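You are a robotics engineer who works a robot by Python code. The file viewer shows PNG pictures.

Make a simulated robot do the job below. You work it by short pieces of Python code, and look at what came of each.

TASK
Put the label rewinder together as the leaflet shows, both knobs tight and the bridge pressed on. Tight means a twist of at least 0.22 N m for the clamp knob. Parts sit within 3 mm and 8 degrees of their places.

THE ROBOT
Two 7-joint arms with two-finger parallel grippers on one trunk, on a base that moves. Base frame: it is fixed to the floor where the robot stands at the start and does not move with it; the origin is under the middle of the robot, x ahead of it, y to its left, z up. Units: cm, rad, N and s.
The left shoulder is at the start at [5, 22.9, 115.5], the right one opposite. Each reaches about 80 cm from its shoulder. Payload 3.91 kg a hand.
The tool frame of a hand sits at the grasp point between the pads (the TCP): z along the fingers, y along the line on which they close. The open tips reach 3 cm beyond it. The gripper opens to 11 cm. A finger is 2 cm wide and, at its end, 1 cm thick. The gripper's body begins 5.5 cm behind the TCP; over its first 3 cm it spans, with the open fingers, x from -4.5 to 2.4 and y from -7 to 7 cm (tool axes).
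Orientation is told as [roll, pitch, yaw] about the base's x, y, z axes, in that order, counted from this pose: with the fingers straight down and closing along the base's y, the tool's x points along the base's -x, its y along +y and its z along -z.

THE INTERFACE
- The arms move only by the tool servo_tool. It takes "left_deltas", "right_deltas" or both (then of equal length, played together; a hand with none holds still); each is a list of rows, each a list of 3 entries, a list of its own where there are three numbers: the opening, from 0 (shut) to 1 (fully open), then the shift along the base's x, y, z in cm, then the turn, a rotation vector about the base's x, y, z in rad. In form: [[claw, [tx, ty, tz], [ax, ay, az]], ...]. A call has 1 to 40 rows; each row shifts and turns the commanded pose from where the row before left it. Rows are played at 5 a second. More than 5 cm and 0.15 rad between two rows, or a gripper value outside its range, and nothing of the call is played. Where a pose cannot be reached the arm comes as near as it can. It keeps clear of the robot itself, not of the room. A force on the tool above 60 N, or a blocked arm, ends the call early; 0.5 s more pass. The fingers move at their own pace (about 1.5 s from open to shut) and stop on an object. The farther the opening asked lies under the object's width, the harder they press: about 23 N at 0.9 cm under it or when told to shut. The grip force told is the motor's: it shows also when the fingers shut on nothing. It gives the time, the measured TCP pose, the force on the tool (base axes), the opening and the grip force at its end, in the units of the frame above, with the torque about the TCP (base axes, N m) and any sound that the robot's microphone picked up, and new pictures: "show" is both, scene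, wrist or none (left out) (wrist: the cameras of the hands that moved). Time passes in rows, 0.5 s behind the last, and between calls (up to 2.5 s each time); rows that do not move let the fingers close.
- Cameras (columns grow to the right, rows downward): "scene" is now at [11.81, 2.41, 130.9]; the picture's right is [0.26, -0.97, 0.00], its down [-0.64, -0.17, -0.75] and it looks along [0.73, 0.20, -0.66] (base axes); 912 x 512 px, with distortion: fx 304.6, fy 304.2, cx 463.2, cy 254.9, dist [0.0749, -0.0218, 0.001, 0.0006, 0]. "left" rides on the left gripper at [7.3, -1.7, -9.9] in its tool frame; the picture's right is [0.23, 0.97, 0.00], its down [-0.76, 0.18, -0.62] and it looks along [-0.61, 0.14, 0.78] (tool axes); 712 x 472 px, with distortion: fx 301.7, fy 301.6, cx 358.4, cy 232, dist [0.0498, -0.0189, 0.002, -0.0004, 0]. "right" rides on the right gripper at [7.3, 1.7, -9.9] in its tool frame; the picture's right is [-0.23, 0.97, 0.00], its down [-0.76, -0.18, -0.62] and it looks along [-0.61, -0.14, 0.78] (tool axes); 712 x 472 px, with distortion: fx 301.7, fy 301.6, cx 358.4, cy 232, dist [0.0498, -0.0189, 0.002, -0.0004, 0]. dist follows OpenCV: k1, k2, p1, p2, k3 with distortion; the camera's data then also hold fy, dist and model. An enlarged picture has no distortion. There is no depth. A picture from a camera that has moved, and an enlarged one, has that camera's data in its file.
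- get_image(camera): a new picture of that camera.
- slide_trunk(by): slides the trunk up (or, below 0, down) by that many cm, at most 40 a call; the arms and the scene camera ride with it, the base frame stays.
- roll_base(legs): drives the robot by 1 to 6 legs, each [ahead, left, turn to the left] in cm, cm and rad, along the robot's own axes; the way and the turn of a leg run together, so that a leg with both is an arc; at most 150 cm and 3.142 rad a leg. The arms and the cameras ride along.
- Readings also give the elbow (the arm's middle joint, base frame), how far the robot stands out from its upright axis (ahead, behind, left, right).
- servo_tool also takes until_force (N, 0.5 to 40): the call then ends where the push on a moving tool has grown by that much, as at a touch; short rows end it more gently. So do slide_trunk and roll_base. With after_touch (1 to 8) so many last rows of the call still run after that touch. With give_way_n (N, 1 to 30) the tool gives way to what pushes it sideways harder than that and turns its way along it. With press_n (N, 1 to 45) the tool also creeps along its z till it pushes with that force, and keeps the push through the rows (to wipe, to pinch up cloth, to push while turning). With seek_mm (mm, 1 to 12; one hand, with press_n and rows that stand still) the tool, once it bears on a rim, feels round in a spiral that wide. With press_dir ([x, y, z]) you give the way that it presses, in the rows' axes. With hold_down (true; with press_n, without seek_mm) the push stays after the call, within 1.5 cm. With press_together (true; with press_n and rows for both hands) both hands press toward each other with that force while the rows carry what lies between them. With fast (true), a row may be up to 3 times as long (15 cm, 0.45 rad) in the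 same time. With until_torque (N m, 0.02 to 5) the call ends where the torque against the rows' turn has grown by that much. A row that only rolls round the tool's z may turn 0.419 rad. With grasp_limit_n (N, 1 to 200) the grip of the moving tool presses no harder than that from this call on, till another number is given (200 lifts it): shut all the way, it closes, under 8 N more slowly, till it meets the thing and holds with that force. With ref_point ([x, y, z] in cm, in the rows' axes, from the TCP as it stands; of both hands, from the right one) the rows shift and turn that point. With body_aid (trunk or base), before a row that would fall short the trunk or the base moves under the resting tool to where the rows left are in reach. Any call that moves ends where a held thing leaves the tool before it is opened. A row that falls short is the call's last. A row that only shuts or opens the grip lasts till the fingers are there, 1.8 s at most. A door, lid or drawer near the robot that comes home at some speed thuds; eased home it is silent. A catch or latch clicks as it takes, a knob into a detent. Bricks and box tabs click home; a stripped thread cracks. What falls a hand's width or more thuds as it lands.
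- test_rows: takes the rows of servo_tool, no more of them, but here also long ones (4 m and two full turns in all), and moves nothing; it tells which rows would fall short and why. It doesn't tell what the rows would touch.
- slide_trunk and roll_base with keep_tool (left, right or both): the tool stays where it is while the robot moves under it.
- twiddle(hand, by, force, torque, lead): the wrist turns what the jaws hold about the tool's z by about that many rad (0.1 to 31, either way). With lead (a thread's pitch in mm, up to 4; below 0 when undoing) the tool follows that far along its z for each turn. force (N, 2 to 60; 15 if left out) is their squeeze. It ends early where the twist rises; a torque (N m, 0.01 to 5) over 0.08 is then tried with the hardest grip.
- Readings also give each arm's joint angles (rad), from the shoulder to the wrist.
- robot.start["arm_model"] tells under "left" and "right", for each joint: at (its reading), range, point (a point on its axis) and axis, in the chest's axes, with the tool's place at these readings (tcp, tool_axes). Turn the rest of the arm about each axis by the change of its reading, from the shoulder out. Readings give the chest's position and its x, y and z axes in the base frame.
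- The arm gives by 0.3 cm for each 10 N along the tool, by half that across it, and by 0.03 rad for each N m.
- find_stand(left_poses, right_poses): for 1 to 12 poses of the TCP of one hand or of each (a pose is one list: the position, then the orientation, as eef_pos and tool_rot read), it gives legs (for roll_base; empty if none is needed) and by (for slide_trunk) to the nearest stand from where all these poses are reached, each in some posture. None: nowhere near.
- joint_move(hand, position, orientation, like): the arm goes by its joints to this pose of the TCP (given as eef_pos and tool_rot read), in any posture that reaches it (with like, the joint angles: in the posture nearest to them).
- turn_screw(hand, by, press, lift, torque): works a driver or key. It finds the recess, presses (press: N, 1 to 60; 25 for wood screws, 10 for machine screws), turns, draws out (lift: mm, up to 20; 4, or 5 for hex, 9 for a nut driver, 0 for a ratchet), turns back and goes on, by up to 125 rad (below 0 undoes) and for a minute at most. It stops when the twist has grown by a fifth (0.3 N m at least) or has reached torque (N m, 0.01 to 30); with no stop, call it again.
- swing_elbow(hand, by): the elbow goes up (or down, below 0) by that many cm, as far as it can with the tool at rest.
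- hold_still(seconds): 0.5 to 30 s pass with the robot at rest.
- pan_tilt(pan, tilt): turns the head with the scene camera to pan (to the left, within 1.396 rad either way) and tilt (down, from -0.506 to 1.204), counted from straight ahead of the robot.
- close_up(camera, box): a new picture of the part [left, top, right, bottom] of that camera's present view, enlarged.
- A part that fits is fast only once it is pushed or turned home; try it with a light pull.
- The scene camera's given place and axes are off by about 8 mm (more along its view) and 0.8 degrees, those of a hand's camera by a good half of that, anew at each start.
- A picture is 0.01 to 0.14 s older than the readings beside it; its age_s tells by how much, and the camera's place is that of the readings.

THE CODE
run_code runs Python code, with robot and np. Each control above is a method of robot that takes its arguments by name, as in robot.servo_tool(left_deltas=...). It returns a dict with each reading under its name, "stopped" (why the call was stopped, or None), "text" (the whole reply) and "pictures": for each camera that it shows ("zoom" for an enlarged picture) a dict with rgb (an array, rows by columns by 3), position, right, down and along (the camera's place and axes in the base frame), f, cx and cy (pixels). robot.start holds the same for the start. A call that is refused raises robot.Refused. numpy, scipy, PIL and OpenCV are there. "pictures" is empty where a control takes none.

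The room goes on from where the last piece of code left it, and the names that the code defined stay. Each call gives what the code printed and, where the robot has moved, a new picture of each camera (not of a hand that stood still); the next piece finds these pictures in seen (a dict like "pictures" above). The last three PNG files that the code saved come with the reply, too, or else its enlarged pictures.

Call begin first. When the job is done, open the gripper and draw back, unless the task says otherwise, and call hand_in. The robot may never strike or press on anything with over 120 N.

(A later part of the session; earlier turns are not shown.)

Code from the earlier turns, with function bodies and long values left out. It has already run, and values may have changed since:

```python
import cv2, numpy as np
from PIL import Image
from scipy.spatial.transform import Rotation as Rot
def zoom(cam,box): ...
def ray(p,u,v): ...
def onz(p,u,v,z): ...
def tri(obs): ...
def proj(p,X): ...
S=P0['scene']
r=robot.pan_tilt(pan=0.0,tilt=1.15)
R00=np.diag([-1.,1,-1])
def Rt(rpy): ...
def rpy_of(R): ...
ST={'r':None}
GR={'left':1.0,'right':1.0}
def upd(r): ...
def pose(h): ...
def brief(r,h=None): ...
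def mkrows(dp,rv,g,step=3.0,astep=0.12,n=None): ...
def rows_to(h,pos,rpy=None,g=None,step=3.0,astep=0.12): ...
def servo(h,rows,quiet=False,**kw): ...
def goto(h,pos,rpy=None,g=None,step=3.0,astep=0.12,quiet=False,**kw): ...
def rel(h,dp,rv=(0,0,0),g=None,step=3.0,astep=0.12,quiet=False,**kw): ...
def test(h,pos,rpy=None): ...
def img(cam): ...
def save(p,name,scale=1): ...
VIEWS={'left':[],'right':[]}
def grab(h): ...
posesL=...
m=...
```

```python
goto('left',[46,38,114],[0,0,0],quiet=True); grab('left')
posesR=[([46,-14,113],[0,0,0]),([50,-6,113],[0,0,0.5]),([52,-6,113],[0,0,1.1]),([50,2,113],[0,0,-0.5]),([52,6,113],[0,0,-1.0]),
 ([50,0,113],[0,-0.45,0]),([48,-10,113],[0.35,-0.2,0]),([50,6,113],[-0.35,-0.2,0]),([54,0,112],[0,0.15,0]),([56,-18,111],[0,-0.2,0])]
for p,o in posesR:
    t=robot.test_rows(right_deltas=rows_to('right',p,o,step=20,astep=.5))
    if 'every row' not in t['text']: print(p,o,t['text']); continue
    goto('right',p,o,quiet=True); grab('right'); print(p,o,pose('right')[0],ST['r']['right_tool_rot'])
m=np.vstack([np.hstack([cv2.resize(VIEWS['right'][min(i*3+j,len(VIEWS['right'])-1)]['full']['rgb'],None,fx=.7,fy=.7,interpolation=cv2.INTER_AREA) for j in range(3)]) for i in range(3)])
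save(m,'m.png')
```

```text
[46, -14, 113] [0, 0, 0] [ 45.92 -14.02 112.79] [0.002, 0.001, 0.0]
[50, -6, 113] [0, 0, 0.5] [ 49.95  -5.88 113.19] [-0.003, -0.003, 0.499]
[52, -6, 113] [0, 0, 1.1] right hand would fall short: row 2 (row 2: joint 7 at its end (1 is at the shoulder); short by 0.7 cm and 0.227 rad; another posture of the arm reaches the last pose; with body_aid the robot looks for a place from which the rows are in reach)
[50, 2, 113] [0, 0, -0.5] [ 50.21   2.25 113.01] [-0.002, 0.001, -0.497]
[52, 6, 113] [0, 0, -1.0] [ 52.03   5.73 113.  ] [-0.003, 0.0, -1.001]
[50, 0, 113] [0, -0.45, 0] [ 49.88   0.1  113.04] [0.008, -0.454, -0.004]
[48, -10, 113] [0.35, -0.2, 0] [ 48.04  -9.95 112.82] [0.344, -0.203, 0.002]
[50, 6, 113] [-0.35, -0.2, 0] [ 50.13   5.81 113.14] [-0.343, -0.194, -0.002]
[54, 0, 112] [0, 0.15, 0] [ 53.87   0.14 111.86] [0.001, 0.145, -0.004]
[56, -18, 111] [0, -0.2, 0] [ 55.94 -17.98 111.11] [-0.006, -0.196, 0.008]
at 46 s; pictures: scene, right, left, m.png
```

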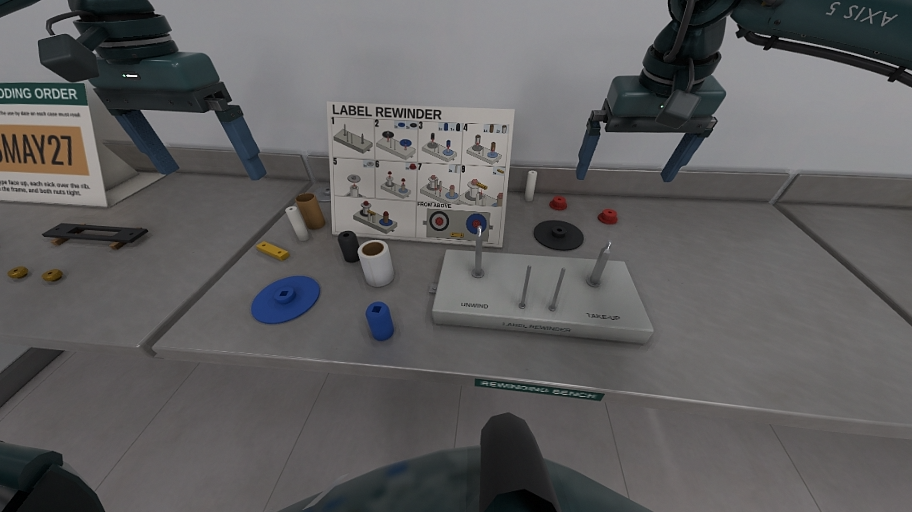

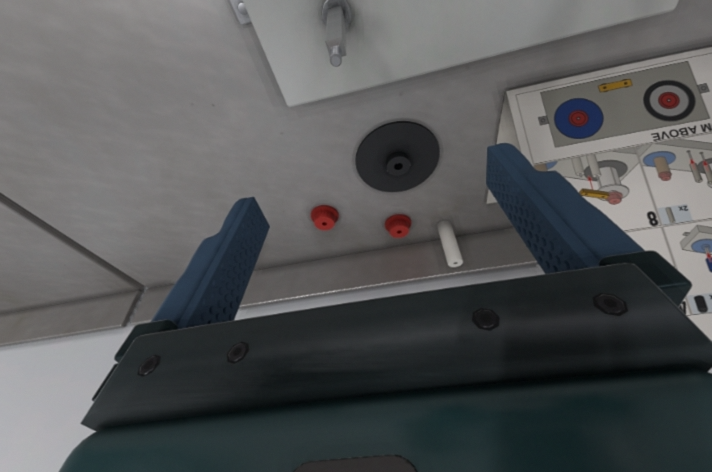

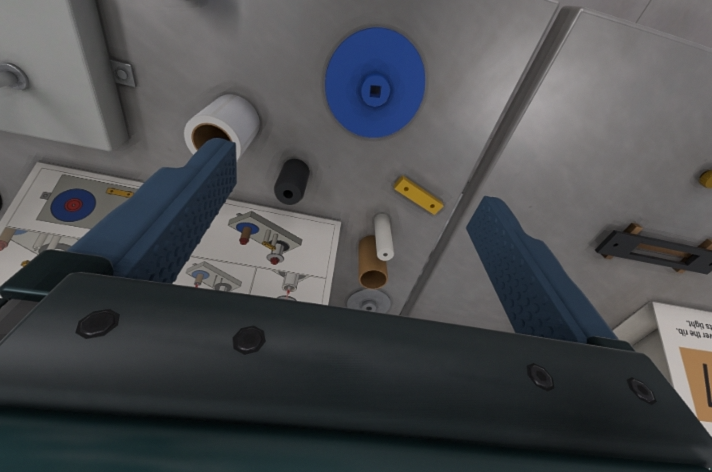

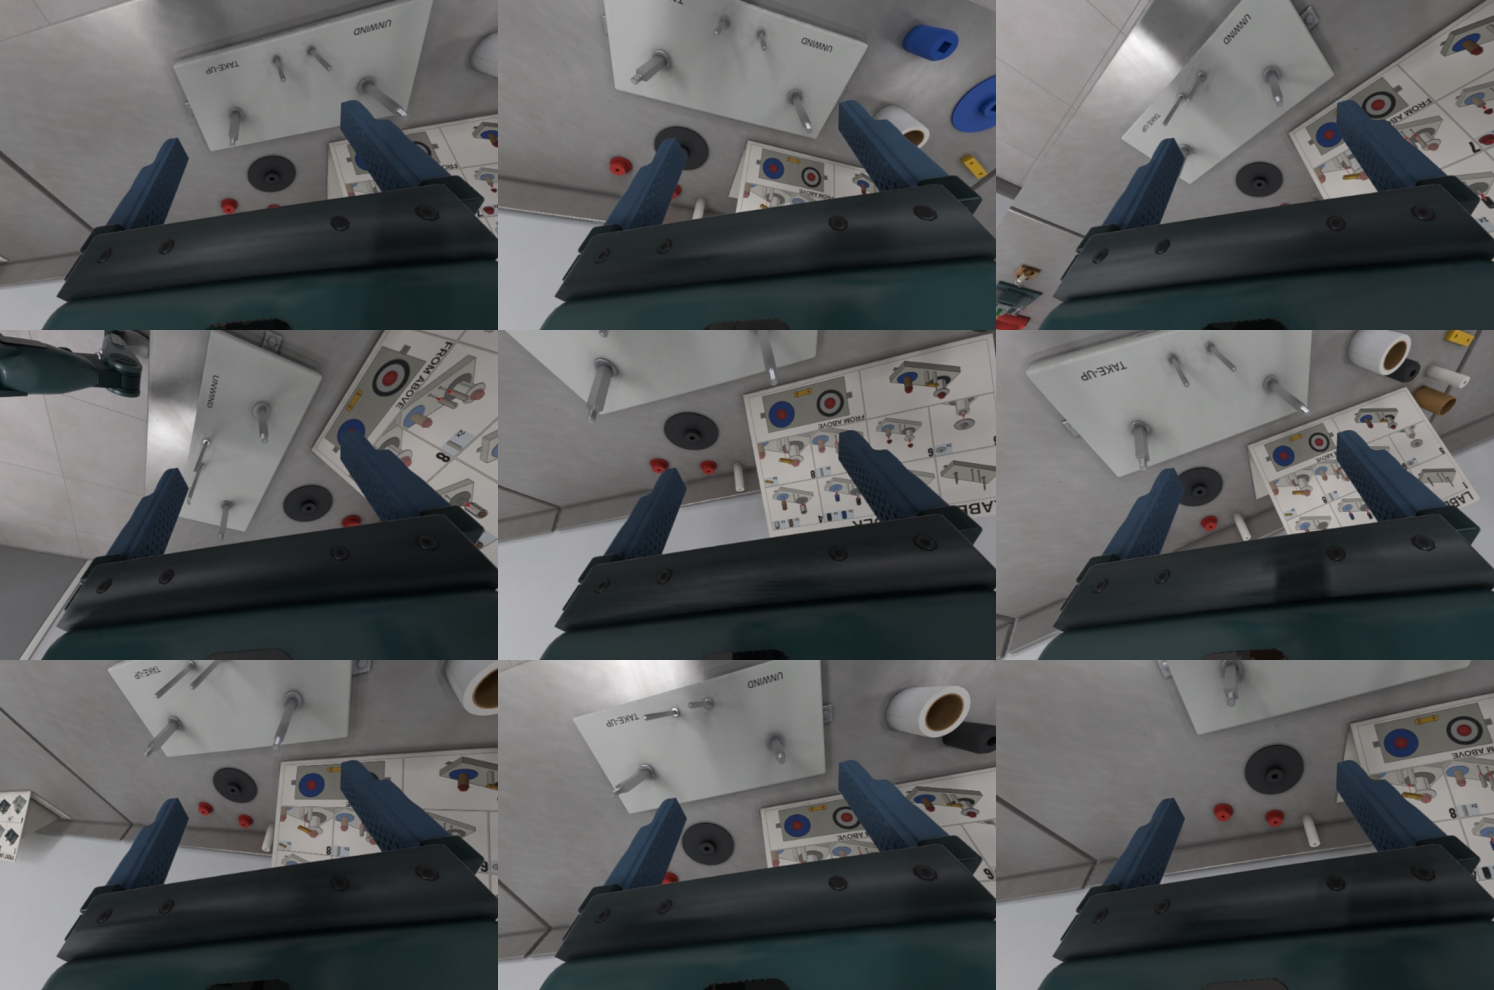

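```python
import os; print(os.cpu_count())
from scipy.optimize import least_squares
from scipy.sparse import lil_matrix
sift=cv2.SIFT_create(contrastThreshold=0.015)
MASK={}
polyL=np.array([(0,270),(60,245),(150,160),(210,130),(243,138),(243,195),(185,278),(505,320),(462,230),(478,190),(505,192),(555,240),(625,330),(712,410),(712,472),(0,472)])
polyR=np.array([(60,472),(110,340),(195,235),(238,190),(262,192),(277,228),(245,312),(530,270),(480,185),(480,138),(520,138),(570,170),(670,245),(712,290),(712,472)])
for h,pl in (('left',polyL),('right',polyR)):
    m=np.ones((472,712),np.uint8); cv2.fillPoly(m,[pl.astype(np.int32)],0); MASK[h]=m
def camR(p):
    M=np.stack([p['right'],p['down'],p['along']],1).astype(float); U,_,Vt=np.linalg.svd(M); return U@Vt
ALL=[]
for h in ('left','right'):
    for V in VIEWS[h]:
        pts=[];des=[]
        for t in V['tiles']:
            g=cv2.cvtColor(t['rgb'],cv2.COLOR_RGB2GRAY)
            k,d=sift.detectAndCompute(g,None)
            if not k: continue
            uv=np.array([q.pt for q in k])-0.25
            xy=(uv-[t['cx'],t['cy']])/t['f']
            f=V['full']; X=np.array(f['position'])+np.c_[xy,np.ones(len(xy))]@camR(f).T
            fu=np.round(proj(f,X)).astype(int); fu[:,0]=fu[:,0].clip(0,711); fu[:,1]=fu[:,1].clip(0,471)
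            ok=(MASK[h][fu[:,1],fu[:,0]]>0)&(np.array([q.size for q in k])<14)
            if pts:
                from scipy.spatial import cKDTree
                dd,_=cKDTree(np.vstack(pts)).query(xy); ok&=dd>0.002
            pts.append(xy[ok]);des.append(d[ok])
        d=np.vstack(des); d=np.sqrt(d/d.sum(1,keepdims=True))
        ALL.append(dict(h=h,xy=np.vstack(pts),d=d.astype(np.float32),R=camR(V['full']),t=np.array(V['full']['position'],float),V=V))
print([len(a['xy']) for a in ALL])
def worldrays(a):
    w=np.c_[a['xy'],np.ones(len(a['xy']))]@a['R'].T; return w/np.linalg.norm(w,axis=1,keepdims=True)
MT={}
for i in range(len(ALL)):
    for j in range(i+1,len(ALL)):
        a,b=ALL[i],ALL[j]
        D=np.sqrt(np.maximum(2-2*a['d']@b['d'].T,0))
        j1=D.argmin(1); s=np.sort(D,1); ok=(s[:,0]<0.75*s[:,1])&(D.argmin(0)[j1]==np.arange(len(j1)))
        ii=np.where(ok)[0];jj=j1[ii]
        wa=worldrays(a)[ii];wb=worldrays(b)[jj];n=np.cross(wa,wb);nn=np.linalg.norm(n,axis=1)
        dist=np.abs(n@(b['t']-a['t']))/nn
        sa=np.einsum('ij,ij->i',np.cross(b['t']-a['t'],wb),n)/nn**2
        X=a['t']+wa*sa[:,None]
        ok=(dist<1.3)&(sa>10)&(sa<80)&(X[:,2]>82)&(X[:,2]<118)
        MT[i,j]=(ii[ok],jj[ok])
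print(np.array([[len(MT[min(i,j),max(i,j)][0]) if i!=j else 0 for j in range(len(ALL))] for i in range(len(ALL))]))
```

```text
2
[540, 566, 510, 601, 626, 1345, 933, 635, 470, 368, 491, 627, 801, 921, 1399, 1026, 930, 683, 606]
[[  0  94  65 112  77 105 116 104 130  69   7  24  39  23 104  50  10  38  37]
 [ 94   0  53  70  67 109 127  85  88  28  11  22  63  32  82  49  14  43  52]
 [ 65  53   0  53  50  67  71  65  84  10   0   6  27  15  75  10   0  12  34]
 [112  70  53   0 135 145 110 150  96  79   6  27  28  14 119  60  15  29  24]
 [ 77  67  50 135   0 117  84 119  81  61   3  15  20   4 114  44  18  27  17]
 [105 109  67 145 117   0 224 201 132  73   9  53  83  56 245 122  38  75  85]
 [116 127  71 110  84 224   0 159 105  50  13  31  63  44 145  81  22  47  47]
 [104  85  65 150 119 201 159   0  90  76   7  26  39  27 168 110  29  37  50]
 [130  88  84  96  81 132 105  90   0  46   3  18  36  25 104  36  15  46  45]
 [ 69  28  10  79  61  73  50  76  46   0   4   6  14   1  47  31  18  23   5]
 [  7  11   0   6   3   9  13   7   3   4   0  42  73  23  16 106  42  84  23]
 [ 24  22   6  27  15  53  31  26  18   6  42   0  53  48  68  89  45  75  56]
 [ 39  63  27  28  20  83  63  39  36  14  73  53   0 115  96  68  90 106  72]
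 [ 23  32  15  14   4  56  44  27  25   1  23  48 115   0  51  35  33  69 126]
 [104  82  75 119 114 245 145 168 104  47  16  68  96  51   0 194 144  90 140]
 [ 50  49  10  60  44 122  81 110  36  31 106  89  68  35 194   0 125 134  79]
 [ 10  14   0  15  18  38  22  29  15  18  42  45  90  33 144 125   0  92  78]
 [ 38  43  12  29  27  75  47  37  46  23  84  75 106  69  90 134  92   0  71]
 [ 37  52  34  24  17  85  47  50  45   5  23  56  72 126 140  79  78  71   0]]
at 46 s; pictures: none, as the robot has not moved
```

```python
par={}
def find(x):
    while par.setdefault(x,x)!=x: par[x]=par[par[x]]; x=par[x]
    return x
for (i,j),(ii,jj) in MT.items():
    for a,b in zip(ii,jj): par[find((i,int(a)))]=find((j,int(b)))
tr={}
for x in list(par): tr.setdefault(find(x),[]).append(x)
tracks=[t for t in tr.values() if len(t)>=3 and len(set(i for i,_ in t))==len(t)]
print(len(tracks),sum(map(len,tracks)))
oi=np.array([i for t in tracks for i,_ in t]); op=np.array([k for k,t in enumerate(tracks) for _ in t]); oxy=np.array([ALL[i]['xy'][a] for t in tracks for i,a in t])
NV=len(ALL); Rn=np.array([a['R'] for a in ALL]); tn=np.array([a['t'] for a in ALL]); hid=np.array([a['h']=='right' for a in ALL]).astype(int)
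def cams(x):
    m=x[:12].reshape(2,6); e=x[12:].reshape(NV,6)
    Rc=Rot.from_rotvec(e[:,:3]).as_matrix()@Rn@Rot.from_rotvec(m[hid,:3]).as_matrix()
    tc=tn+e[:,3:]+np.einsum('nij,nj->ni',Rn,m[hid,3:])
    return Rc,tc
def solve_pts(Rc,tc,w):
    d=np.einsum('nij,nj->ni',Rc[oi],np.c_[oxy,np.ones(len(oxy))]); d/=np.linalg.norm(d,axis=1,keepdims=True)
    M=(np.eye(3)-d[:,:,None]*d[:,None,:])*w[:,None,None]
    A=np.zeros((len(tracks),3,3));b=np.zeros((len(tracks),3)); np.add.at(A,op,M); np.add.at(b,op,np.einsum('nij,nj->ni',M,tc[oi]))
    return np.linalg.solve(A+1e-12*np.eye(3),b[...,None])[...,0]
def reproj(x,w):
    Rc,tc=cams(x); X=solve_pts(Rc,tc,w*wd); c=np.einsum('nji,nj->ni',Rc[oi],X[op]-tc[oi])
    return (c[:,:2]/c[:,2:]-oxy)*617,X,c[:,2]
sig=np.r_[np.tile([.008]*3+[.5]*3,2),np.tile([.002]*3+[.07]*3,NV)]
x=np.zeros(12+6*NV); w=np.ones(len(oi)); wd=np.ones(len(oi))
for it,c in enumerate([10,5,2,1,.7,.7,.7]):
    e,X,dep=reproj(x,w); wd=1/np.clip(dep,10,80)**2*900
    en=np.linalg.norm(e,axis=1); w=1/(1+(en/c)**2)
    f=lambda x: np.r_[(reproj(x,w)[0]*np.sqrt(w)[:,None]).ravel()/0.6,x/sig]
    sol=least_squares(f,x,x_scale=sig,max_nfev=4); x=sol.x
    print(it,np.median(np.linalg.norm(reproj(x,w)[0],axis=1)),x[:12])
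C=np.linalg.inv(sol.jac.T@sol.jac); print('sd',np.sqrt(np.diag(C))[:12]); print(x[12:].reshape(NV,6).std(0))
MOUNT={'left':x[:6].copy(),'right':x[6:12].copy()}
XBA=reproj(x,w)[1]; RcBA,tcBA=cams(x)
```

```text
743 3764
0 0.37046072874532976 [ 0.004  0.001 -0.002 -0.13  -0.14   0.888 -0.003 -0.001 -0.001 -0.407 -0.157  0.036]
1 0.29898882054495696 [ 0.005  0.003 -0.004 -0.186 -0.118  0.879 -0.006 -0.003 -0.003 -0.35  -0.19  -0.082]
2 0.246425676609357 [ 0.004  0.003 -0.001 -0.225 -0.152  0.898 -0.004 -0.004 -0.    -0.341 -0.226 -0.06 ]
3 0.22246078691139134 [ 0.004  0.003  0.001 -0.255 -0.158  0.905 -0.003 -0.004  0.001 -0.356 -0.226 -0.029]
4 0.20710525436380706 [ 0.004  0.003  0.001 -0.268 -0.165  0.904 -0.003 -0.004  0.001 -0.361 -0.219 -0.017]
5 0.20241212124672167 [ 0.004  0.003  0.001 -0.271 -0.171  0.902 -0.003 -0.004  0.001 -0.361 -0.216 -0.015]
6 0.20157717887615367 [ 0.004  0.004  0.001 -0.274 -0.173  0.901 -0.003 -0.004  0.001 -0.362 -0.213 -0.014]
sd [0.001 0.001 0.001 0.056 0.064 0.084 0.001 0.001 0.001 0.061 0.068 0.082]
[0.001 0.001 0.001 0.053 0.044 0.052]
at 46 s; pictures: none, as the robot has not moved
```

```python
def setcam(p,R,t):
    q=dict(p); q['position']=t; q['right'],q['down'],q['along']=R[:,0],R[:,1],R[:,2]; return q
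def fix(p,h):
    R=camR(p); m=MOUNT[h]
    return setcam(p,R@Rot.from_rotvec(m[:3]).as_matrix(),np.array(p['position'])+R@m[3:])
PICS=[]
for i,a in enumerate(ALL):
    for t in a['V']['tiles']:
        q=setcam(t,RcBA[i],tcBA[i]); q['h']=a['h']; q['full']=setcam(a['V']['full'],RcBA[i],tcBA[i]); q['vi']=i; PICS.append(q)
def visible(q,X,margin=15):
    X=np.atleast_2d(X)
    if ((X-q['position'])@q['along']<2).any(): return False
    uv=proj(q,X); H,W=q['rgb'].shape[:2]
    if (uv<margin).any() or (uv[:,0]>W-margin).any() or (uv[:,1]>H-margin).any(): return False
    if 'full' in q:
        fu=np.round(proj(q['full'],X)).astype(int)
        return MASK[q['h']][fu[:,1].clip(0,471),fu[:,0].clip(0,711)].all()
    return True
def pick(X,n=6):
    out=[];used=set()
    for q in sorted(PICS,key=lambda q:np.linalg.norm(q['position']-np.mean(np.atleast_2d(X),0))):
        if q['vi'] not in used and visible(q,X): out.append(q); used.add(q['vi'])
    return out[:n]
def circ(c,r,n=48,R=None):
    a=np.linspace(0,2*np.pi,n,endpoint=False); P=r*np.c_[np.cos(a),np.sin(a),0*a]
    if R is not None: P=P@R.T
    return np.array(c,float)+P
def crop(q,X,half,curves=(),size=240,gamma=1.0):
    X=np.array(X,float); uv=proj(q,X)[0]; dep=(X-q['position'])@q['along']; hp=half*q['f']/dep
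    s=size/(2*hp); M=np.array([[s,0,size/2-uv[0]*s],[0,s,size/2-uv[1]*s]])
    im=cv2.warpAffine(q['rgb'],M,(size,size),flags=cv2.INTER_CUBIC)
    if gamma!=1: im=(255*(im/255.)**gamma).astype(np.uint8)
    for C in curves:
        for p in proj(q,C):
            cv2.circle(im,tuple(int(round(v*16)) for v in (M@np.r_[p,1])),14,(0,255,0),-1,cv2.LINE_AA,4)
    return im
def sheet(rows,name='m.png'):
    n=max(len(r) for r in rows); z=np.zeros_like([r for r in rows if r][0][0])
    save(np.vstack([np.hstack(list(r)+[z]*(n-len(r))) for r in rows]),name)
def F(h,i): 
    k=i+(10 if h=='right' else 0); return setcam(ALL[k]['V']['full'],RcBA[k],tcBA[k])
s=1/.7
def mo(h,i,u,v): return (F(h,i),(u-498.4*(i%3)+.5)*s-.5,(v-330.3*(i//3)+.5)*s-.5)
est={}
for n,o in dict(
 bdisc=[mo('left',0,341,83),mo('left',2,1279,142),mo('left',6,337,685),mo('left',7,902,703),mo('left',8,1347,722)],
 bsleeve=[mo('left',1,807,48),mo('left',2,1305,14),mo('left',4,646,396),mo('right',1,945,47)],
 roll=[mo('left',0,237,122),mo('left',2,1215,82),mo('left',4,738,438),mo('left',8,1238,762),mo('right',7,945,711)],
 ksleeve=[mo('left',0,275,151),mo('left',2,1200,133),mo('left',4,801,419),mo('left',8,1278,799)],
 kdisc=[mo('right',0,272,178),mo('right',2,1264,182),mo('right',3,312,503),mo('right',7,706,848),mo('right',8,1275,775)],
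 unw=[mo('left',0,51,104),mo('left',6,45,743),mo('right',1,808,131),mo('right',2,1278,102),mo('right',3,263,435)],
 take=[mo('right',0,233,144),mo('right',1,634,80),mo('right',3,222,538),mo('right',7,617,789)],
 core=[mo('left',2,1176,199),mo('left',4,943,394),mo('left',5,1340,461),mo('left',8,1331,867)],
 wr1=[mo('left',2,1201,202),mo('left',3,360,456),mo('left',4,927,362),mo('left',5,1361,446)],
 gdisc=[mo('left',4,971,429),mo('left',7,830,870),(F('left',9),369,308)],
 knob1=[mo('right',8,1275,821),mo('right',4,708,469),mo('right',6,245,822),mo('right',5,1209,524)],
 knob2=[mo('right',8,1223,815),mo('right',4,658,468),mo('right',1,618,168),mo('right',6,204,809)],
 wr2=[mo('right',8,1314,844),mo('right',4,741,489),mo('right',5,1246,538)],
 bh1=[mo('left',3,358,400),mo('left',7,900,794),mo('left',8,1354,799),mo('left',5,1394,385)],
 bh2=[mo('left',3,385,402),mo('left',7,921,808),mo('left',8,1372,812),mo('left',5,1410,403)],
).items():
    X,res=tri(o); est[n]=X; print(n,X,res)
names=list(est)
sheet([[crop(q,est[n],3,[est[n]],size=200) for q in pick(est[n],7)] for n in names[:7]],'m1.png')
sheet([[crop(q,est[n],3,[est[n]],size=200) for q in pick(est[n],7)] for n in names[7:14]],'m2.png')
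```

```text
bdisc [47.452 39.862 85.14 ] [0.07, 0.21, 0.13, 0.11, 0.18]
bsleeve [41.672 19.26  89.142] [0.14, 0.35, 0.36, 0.3]
roll [55.172 23.731 91.443] [0.19, 0.21, 0.41, 0.6, 0.37]
ksleeve [60.858 31.808 89.375] [0.2, 0.19, 0.1, 0.11]
kdisc [ 74.96  -15.758  83.205] [0.24, 0.4, 0.49, 0.96, 0.2]
unw [54.103  2.927 98.686] [0.25, 0.01, 0.32, 0.18, 0.54]
take [ 54.224 -18.98   96.877] [0.21, 0.35, 0.15, 0.58]
core [72.337 46.153 90.399] [0.44, 0.27, 0.37, 0.16]
wr1 [65.907 46.014 91.945] [0.22, 0.33, 0.12, 0.25]
gdisc [93.444 51.076 79.141] [0.4, 0.48, 0.44]
knob1 [ 87.969 -17.581  84.195] [0.27, 0.22, 0.2, 0.23]
knob2 [ 81.931 -29.34   84.743] [0.13, 0.21, 0.15, 0.4]
wr2 [91.357 -9.396 90.954] [0.14, 0.15, 0.19]
bh1 [60.088 48.729 82.872] [0.15, 0.31, 0.14, 0.27]
bh2 [61.221 52.66  84.157] [0.04, 0.34, 0.21, 0.12]
at 46 s; pictures: m1.png, m2.png
```

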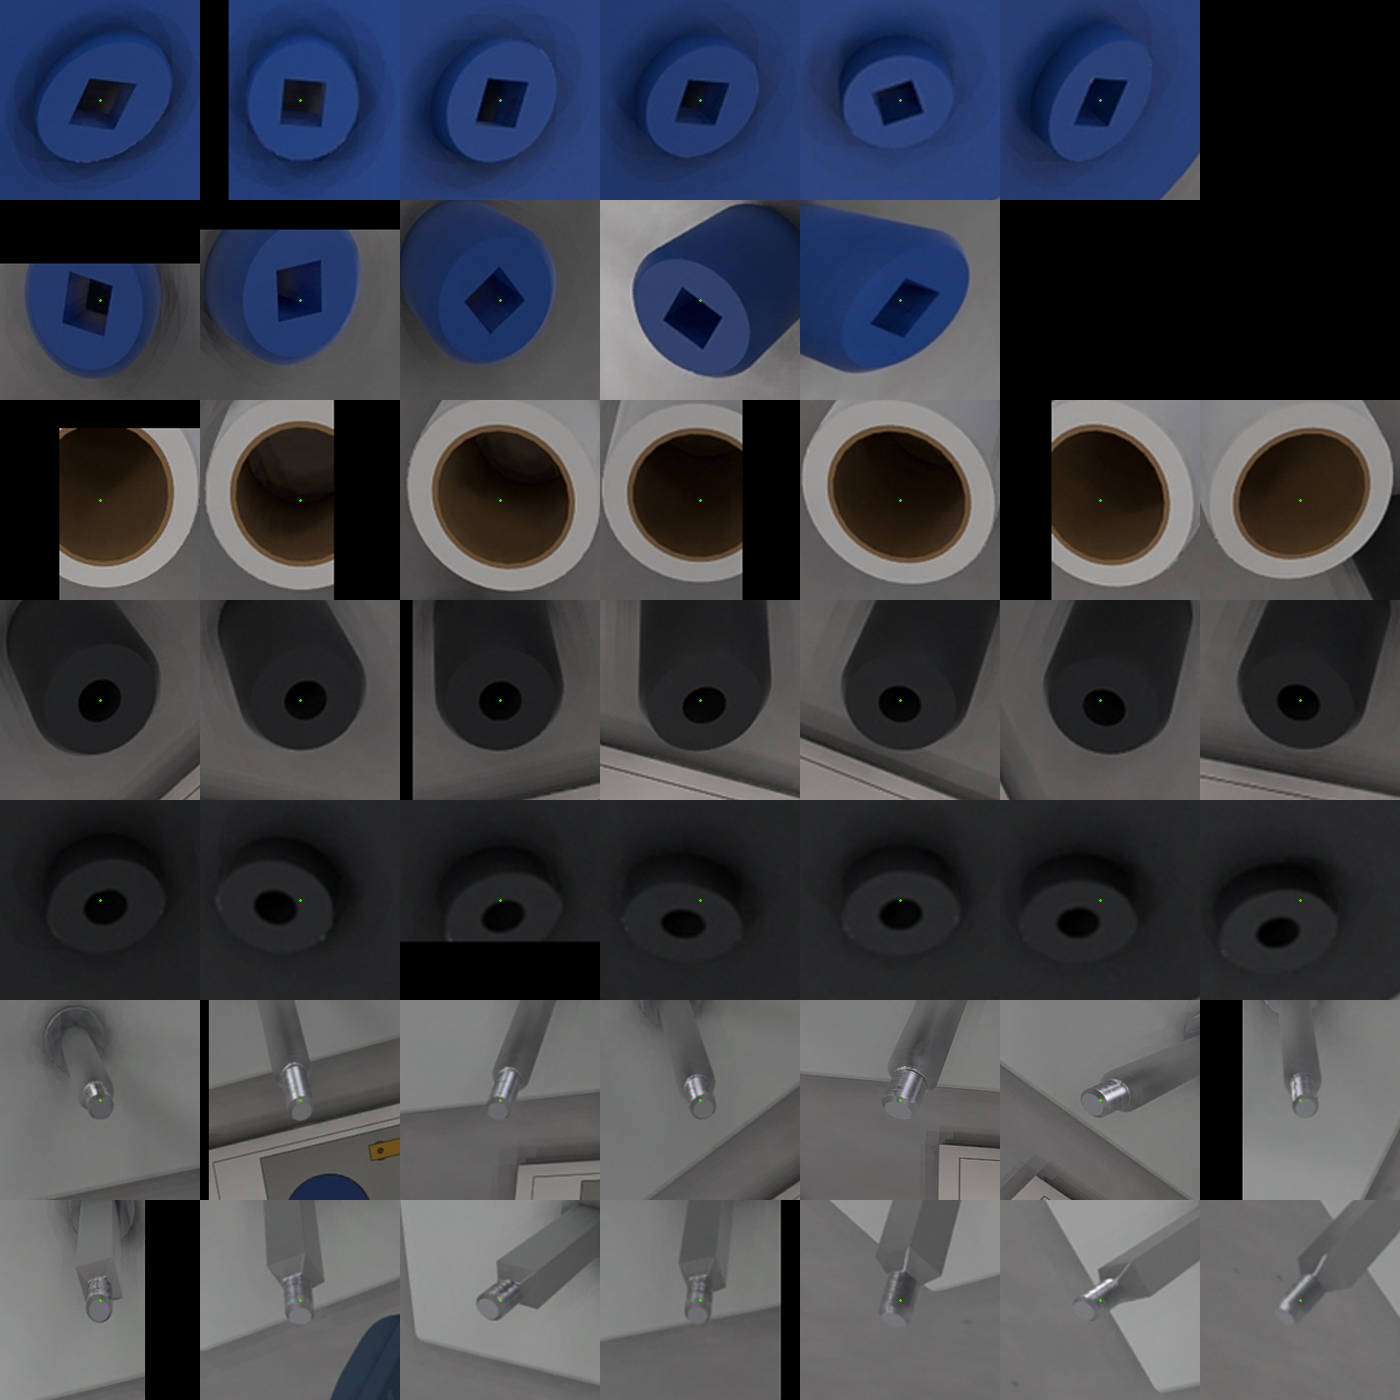

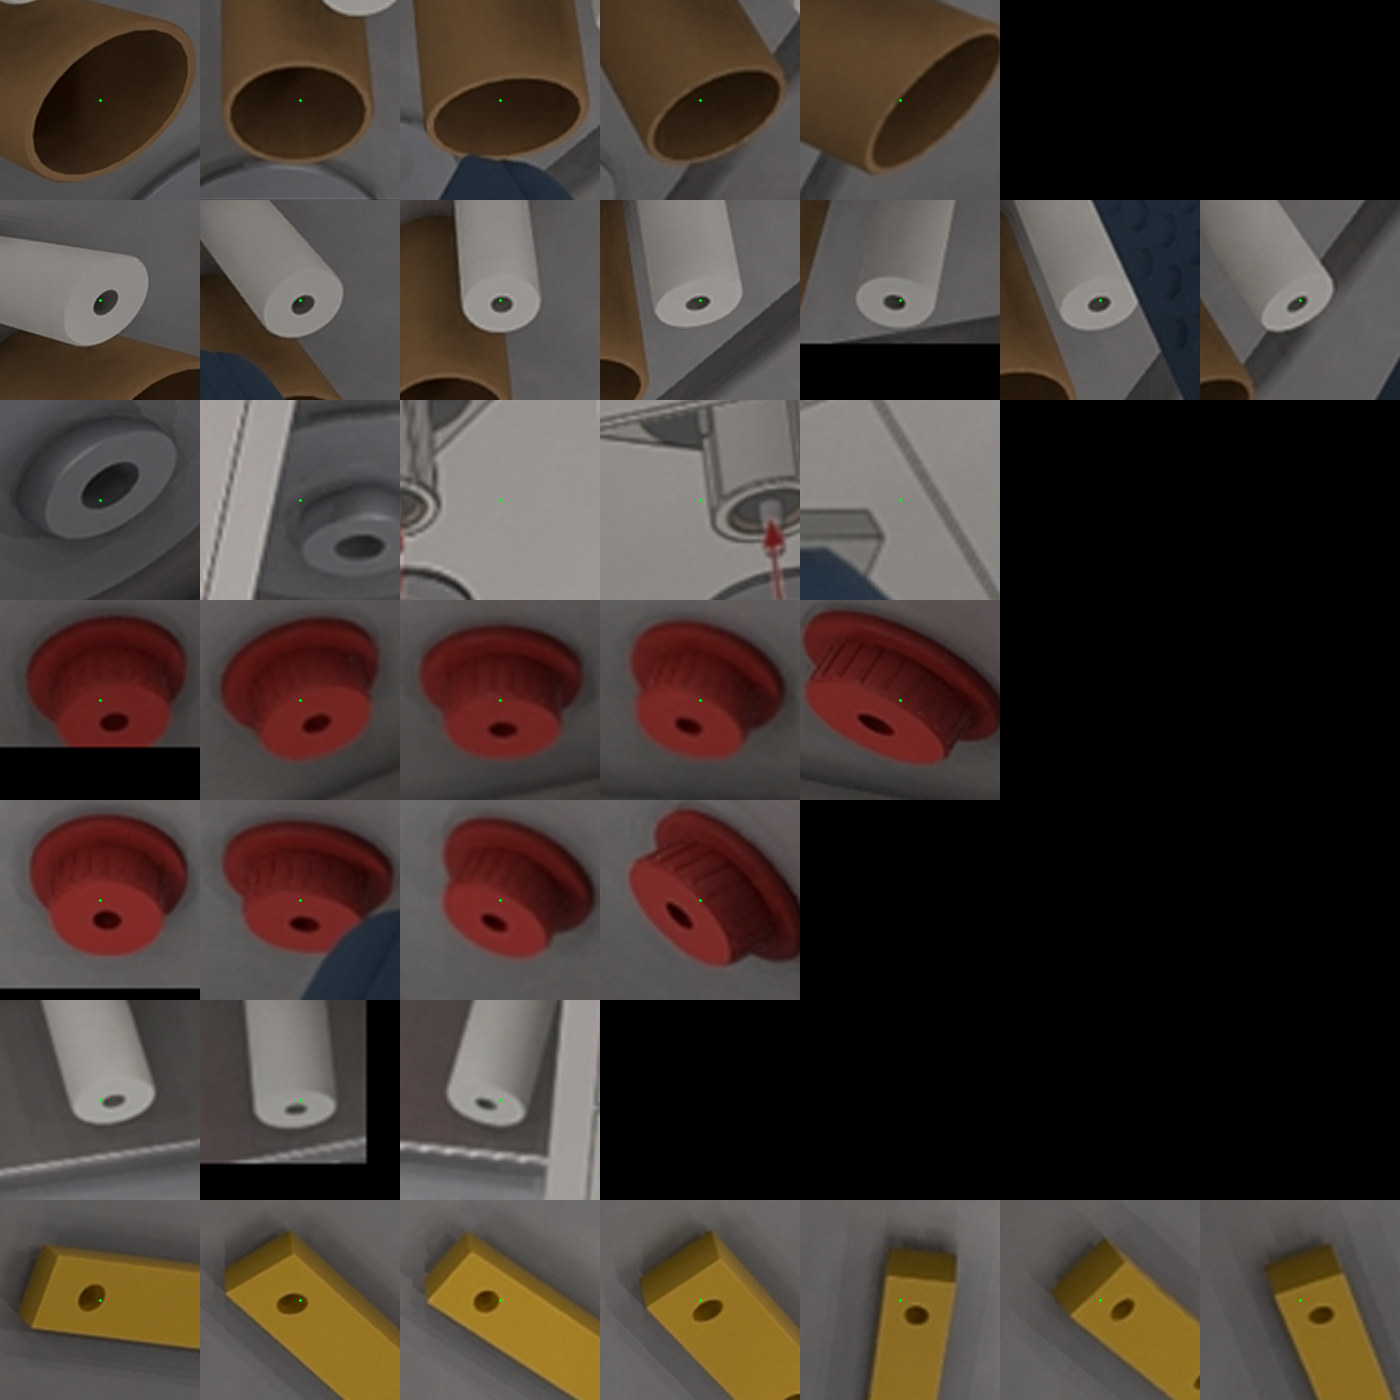

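```python
from scipy.ndimage import map_coordinates, gaussian_filter, gaussian_filter1d
def uncrop(q,X,half,size,u,v):
    uv=proj(q,X)[0]; dep=(np.array(X)-q['position'])@q['along']; s=size/(2*half*q['f']/dep)
    return (q,uv[0]+(u-size/2)/s,uv[1]+(v-size/2)/s)
def repick(n,pk):
    qs=pick(est[n],7); o=[uncrop(q,est[n],3,200,p[0]%200,p[1]%200) for q,p in zip(qs,pk) if p]
    X,res=tri(o); print(n,X,res); return X
e2=dict(est)
e2['bdisc']=repick('bdisc',[(104,103),(303,102),(503,103),(703,102),(898,103),(1104,101)])
e2['bsleeve']=repick('bsleeve',[(88,304),(299,291),(494,300),(692,318),(905,308)])
e2['roll']=repick('roll',[None,None,(503,497),None,(900,493),None,(1302,493)])
e2['kdisc']=repick('kdisc',[(105,907),(275,907),(503,915),(683,923),(900,914),(1078,922),(1278,932)])
e2['unw']=repick('unw',[(100,1108),(302,1112),(497,1113),(704,1109),(897,1109),(1092,1104),(1305,1108)])
e2['take']=repick('take',[(98,1311),(300,1316),(488,1308),(698,1317),(893,1319),(1083,1310),(1288,1317)])
e2['core']=repick('core',[(111,102),(297,112),(506,116),(717,115),(938,100)])
e2['wr1']=repick('wr1',[(105,302),(303,304),(501,303),(698,302),(894,302),(1099,303),(1297,303)])
e2['gdisc']=repick('gdisc',[(109,485),(358,546)])
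e2['knob1']=repick('knob1',[(114,721),(316,723),(503,729),(688,726),(876,723)])
e2['knob2']=repick('knob2',[(107,919),(304,924),(494,922),(679,915)])
e2['wr2']=repick('wr2',[(113,1101),(296,1109),(486,1104)])
e2['bh1']=repick('bh1',[(92,1297),(292,1303),(487,1301),(708,1310),(917,1315),(1122,1309),(1321,1315)])
def edges(q,P,Pn,search,sign=0,sm=1.0):
    # P 3D points, Pn the same points pushed outward a little; search in cm
    uv=proj(q,P); t=np.roll(uv,-1,0)-np.roll(uv,1,0) if Pn is None else None
    if Pn is None:
        n=np.c_[t[:,1],-t[:,0]]; n*=np.sign(np.mean(np.einsum('ij,ij->i',n,uv-uv.mean(0))))
    else:
        t=proj(q,Pn)-uv; n=np.c_[t[:,1],-t[:,0]]
    n/=np.linalg.norm(n,axis=1,keepdims=True)
    dep=np.mean((P-q['position'])@q['along']); sp=max(2.0,search*q['f']/dep)
    s=np.arange(-sp-3,sp+3.01,0.25); G=uv[:,None,:]+s[None,:,None]*n[:,None,:]
    if 'gf' not in q: q['gf']=np.sqrt(cv2.GaussianBlur(q['rgb'].astype(np.float32),(0,0),0.7))
    I=cv2.remap(q['gf'],G[...,0].astype(np.float32),G[...,1].astype(np.float32),cv2.INTER_LINEAR,borderMode=cv2.BORDER_REPLICATE)
    g=gaussian_filter1d(I,4*sm,axis=1,order=1)*4
    mag=np.linalg.norm(g,axis=2)
    if sign: mag=mag*(np.sign(g.sum(2))==sign)
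    mag[:,np.abs(s)>sp]=0
    k=mag.argmax(1); m=mag[np.arange(len(k)),k]
    ok=(np.abs(s[k])<sp-0.3)&(m>0.25*np.median(m))
    H,W=q['rgb'].shape[:2]; E=uv+s[k][:,None]*n
    ok&=(E[:,0]>3)&(E[:,1]>3)&(E[:,0]<W-3)&(E[:,1]<H-3)
    return E,n,ok
def fitmodel(qs,model,x0,searches=(.25,.12,.06),sign=0,free=None,arc=None,verbose=True):
    x=np.array(x0,float); free=list(range(len(x))) if free is None else free
    for se in searches:
        M=model(x); P,Pn=M if isinstance(M,tuple) else (M,None)
        D=[]
        for q in qs:
            E,n,ok=edges(q,P,Pn,se,sign)
            if arc is not None: ok&=arc(q,P,x)
            D.append((E,n,ok,np.mean((P-q['position'])@q['along'])/q['f']))
        def f(y):
            z=x.copy(); z[free]=y; M=model(z); P=M[0] if isinstance(M,tuple) else M
            return np.concatenate([(np.einsum('ij,ij->i',proj(q,P)-E,n)*sc)[ok] for q,(E,n,ok,sc) in zip(qs,D)])
        s=least_squares(f,x[free],loss='cauchy',f_scale=se/4); x[free]=s.x
    if verbose: print('   fit',x,'mad %.3f n %d'%(np.median(np.abs(s.fun)),len(s.fun)))
    return x
cm=lambda x: circ(x[:3],x[3])
FIT={}
rows=[]
for n,r0,sg in [('ksleeve',.62,1),('roll',2.9,-1),('kdisc',.62,1),('core',2.05,1),('wr1',.32,1),('wr2',.32,1),('knob1',.4,1),('knob2',.4,1),('bh1',.35,1)]:
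    qs=pick(circ(e2[n],r0,8),7); print(n,len(qs)); FIT[n]=fitmodel(qs,cm,[*e2[n],r0],sign=sg,searches=(.15,.1,.06)); rows.append([crop(q,FIT[n][:3],max(1.2,r0*1.3),[cm(FIT[n])[::2]],size=160) for q in qs])
sheet(rows)
```

```text
bdisc [47.493 39.992 85.126] [0.02, 0.03, 0.01, 0.01, 0.04, 0.05]
bsleeve [41.819 18.96  89.833] [0.04, 0.02, 0.05, 0.0, 0.04]
roll [55.053 23.76  91.268] [0.06, 0.02, 0.05]
kdisc [ 73.73  -15.694  85.111] [0.0, 0.01, 0.01, 0.0, 0.0, 0.0, 0.01]
unw [54.246  2.888 99.028] [0.02, 0.03, 0.06, 0.03, 0.05, 0.04, 0.02]
take [ 54.251 -19.028  97.623] [0.02, 0.01, 0.02, 0.06, 0.03, 0.05, 0.07]
core [71.794 45.908 91.445] [0.06, 0.04, 0.05, 0.03, 0.03]
wr1 [66.148 46.139 91.826] [0.01, 0.02, 0.03, 0.02, 0.04, 0.01, 0.0]
gdisc [87.059 49.247 84.828] [0.02, 0.02]
knob1 [ 87.337 -17.27   85.641] [0.02, 0.02, 0.02, 0.02, 0.03]
knob2 [ 81.838 -29.058  85.683] [0.02, 0.03, 0.01, 0.01]
wr2 [90.03  -9.265 91.903] [0.01, 0.01, 0.0]
bh1 [59.229 47.778 84.738] [0.01, 0.02, 0.01, 0.01, 0.02, 0.01, 0.0]
ksleeve 7
   fit [60.654 31.826 89.857  0.606] mad 0.001 n 336
roll 7
   fit [55.058 23.751 91.452  2.848] mad 0.011 n 266
kdisc 7
   fit [ 73.723 -15.686  85.137   0.576] mad 0.000 n 336
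core 4
   fit [71.843 45.893 91.46   1.958] mad 0.010 n 192
wr1 7
   fit [66.151 46.132 91.846  0.31 ] mad 0.001 n 336
wr2 3
   fit [89.973 -9.266 91.93   0.305] mad 0.003 n 144
knob1 5
   fit [ 87.322 -17.266  85.669   0.373] mad 0.001 n 240
knob2 3
   fit [ 81.858 -29.07   85.679   0.376] mad 0.002 n 144
bh1 7
   fit [59.236 47.762 84.749  0.331] mad 0.014 n 336
at 46 s; pictures: m.png
```

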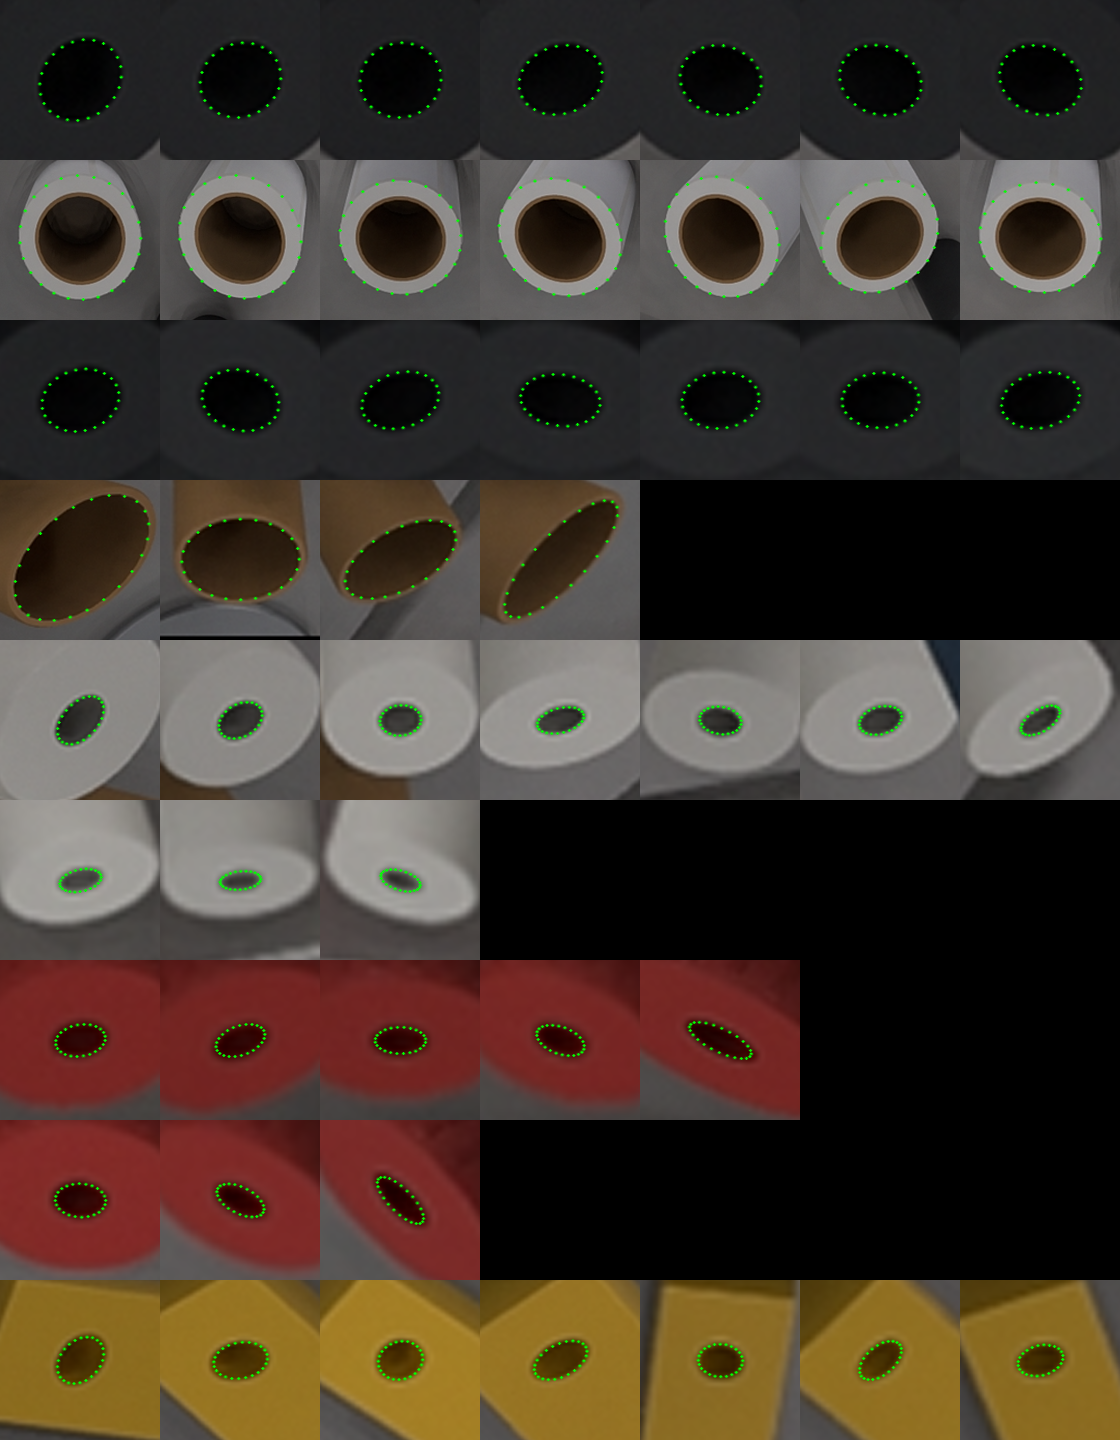

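```python
def sqm(x,n=8):
    c=np.array(x[:3]);a=x[3]/2;th=x[4];P=[];Pn=[]
    for k in range(4):
        t=th+k*np.pi/2;u=np.array([np.cos(t),np.sin(t),0]);v=np.array([-u[1],u[0],0])
        for s in np.linspace(-.75,.75,n): P.append(c+a*u+a*s*v);Pn.append(c+a*u+a*(s+.05)*v)
    return np.array(P),np.array(Pn)
def bestsq(qs,c,side):
    best=None
    for th in np.arange(0,np.pi/2,.03):
        P,Pn=sqm([*c,side,th]); sc=0
        for q in qs:
            g=cv2.cvtColor(q['rgb'],cv2.COLOR_RGB2GRAY).astype(np.float32)
            a=proj(q,c+(P-c)*1.12);b=proj(q,c+(P-c)*.88)
            sc+=(map_coordinates(g,a[:,::-1].T,order=1)-map_coordinates(g,b[:,::-1].T,order=1)).sum()
        if best is None or sc>best[0]: best=(sc,th)
    return best[1]
rows=[]
for n in ('bdisc','bsleeve'):
    qs=pick(circ(e2[n],1,8),7); th=bestsq(qs,e2[n],1.3); print(n,th)
    FIT[n]=fitmodel(qs,sqm,[*e2[n],1.3,th],searches=(.15,.08,.05)); rows.append([crop(q,FIT[n][:3],2.2,[sqm(FIT[n])[0]],size=200) for q in qs])
for n,c,r0,z0,sg in [('bdisc_out',FIT['bdisc'],5.3,83.8,0),('kdisc_out',FIT['kdisc'],5.3,83.8,1),('bdisc_hub',FIT['bdisc'],1.65,85.13,0),('kdisc_hub',FIT['kdisc'],1.65,85.13,0),('roll_in',FIT['roll'],1.96,91.45,1)]:
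    qs=pick(circ([c[0],c[1],z0],r0,8),7); print(n,len(qs))
    FIT[n]=fitmodel(qs,cm,[c[0],c[1],z0,r0],searches=(.5,.25,.1) if r0>4 else (.15,.08),sign=sg); rows.append([crop(q,FIT[n][:3],r0*1.3,[cm(FIT[n])],size=200) for q in qs])
sheet(rows,'m1.png')
for n,o in dict(unwb=[mo('left',0,105,76),mo('left',6,69,688),mo('right',1,797,97),mo('right',2,1272,75),mo('right',3,262,408)],
  takeb=[mo('right',0,236,112),mo('right',1,660,58),mo('right',3,226,505),mo('right',7,646,772)],
  p1b=[mo('right',0,311,51),mo('right',1,760,33),mo('right',5,1212,346)],p2b=[mo('right',0,277,60),mo('right',1,726,22),mo('right',5,1174,358)],
  p1=[mo('right',0,331,69),mo('right',1,764,50),mo('right',5,1235,370)],p2=[mo('right',0,283,81),mo('right',1,716,35),mo('right',5,1187,386)]).items():
    X,res=tri(o); est[n]=X; print(n,X,res)
sheet([[crop(q,est[n],3,[est[n]],size=200) for q in pick(est[n],7)] for n in ['unwb','takeb','p1b','p2b','p1','p2']],'m2.png')
```

```text
bdisc 0.15
   fit [47.523 39.961 85.089  1.23   0.15 ] mad 0.006 n 192
bsleeve 1.5
   fit [41.836 18.967 89.852  1.235  1.535] mad 0.009 n 96
bdisc_out 3
   fit [47.529 40.143 83.461  5.33 ] mad 0.039 n 92
kdisc_out 6
   fit [ 73.701 -15.685  83.896   5.938] mad 0.010 n 187
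bdisc_hub 6
   fit [47.52  39.977 85.045  1.65 ] mad 0.013 n 281
kdisc_hub 7
   fit [ 73.721 -15.69   85.102   1.652] mad 0.017 n 336
roll_in 7
   fit [55.13  23.762 91.526  2.02 ] mad 0.019 n 284
unwb [54.138  3.077 88.006] [0.15, 0.06, 0.09, 0.19, 0.33]
takeb [ 54.125 -19.167  87.467] [0.31, 0.16, 0.13, 0.15]
p1b [46.709 -5.647 88.944] [0.09, 0.1, 0.19]
p2b [ 46.917 -10.518  88.046] [0.11, 0.02, 0.09]
p1 [47.086 -5.4   97.277] [0.11, 0.1, 0.06]
p2 [ 47.196 -10.701  96.965] [0.03, 0.03, 0.02]
at 46 s; pictures: m1.png, m2.png
```

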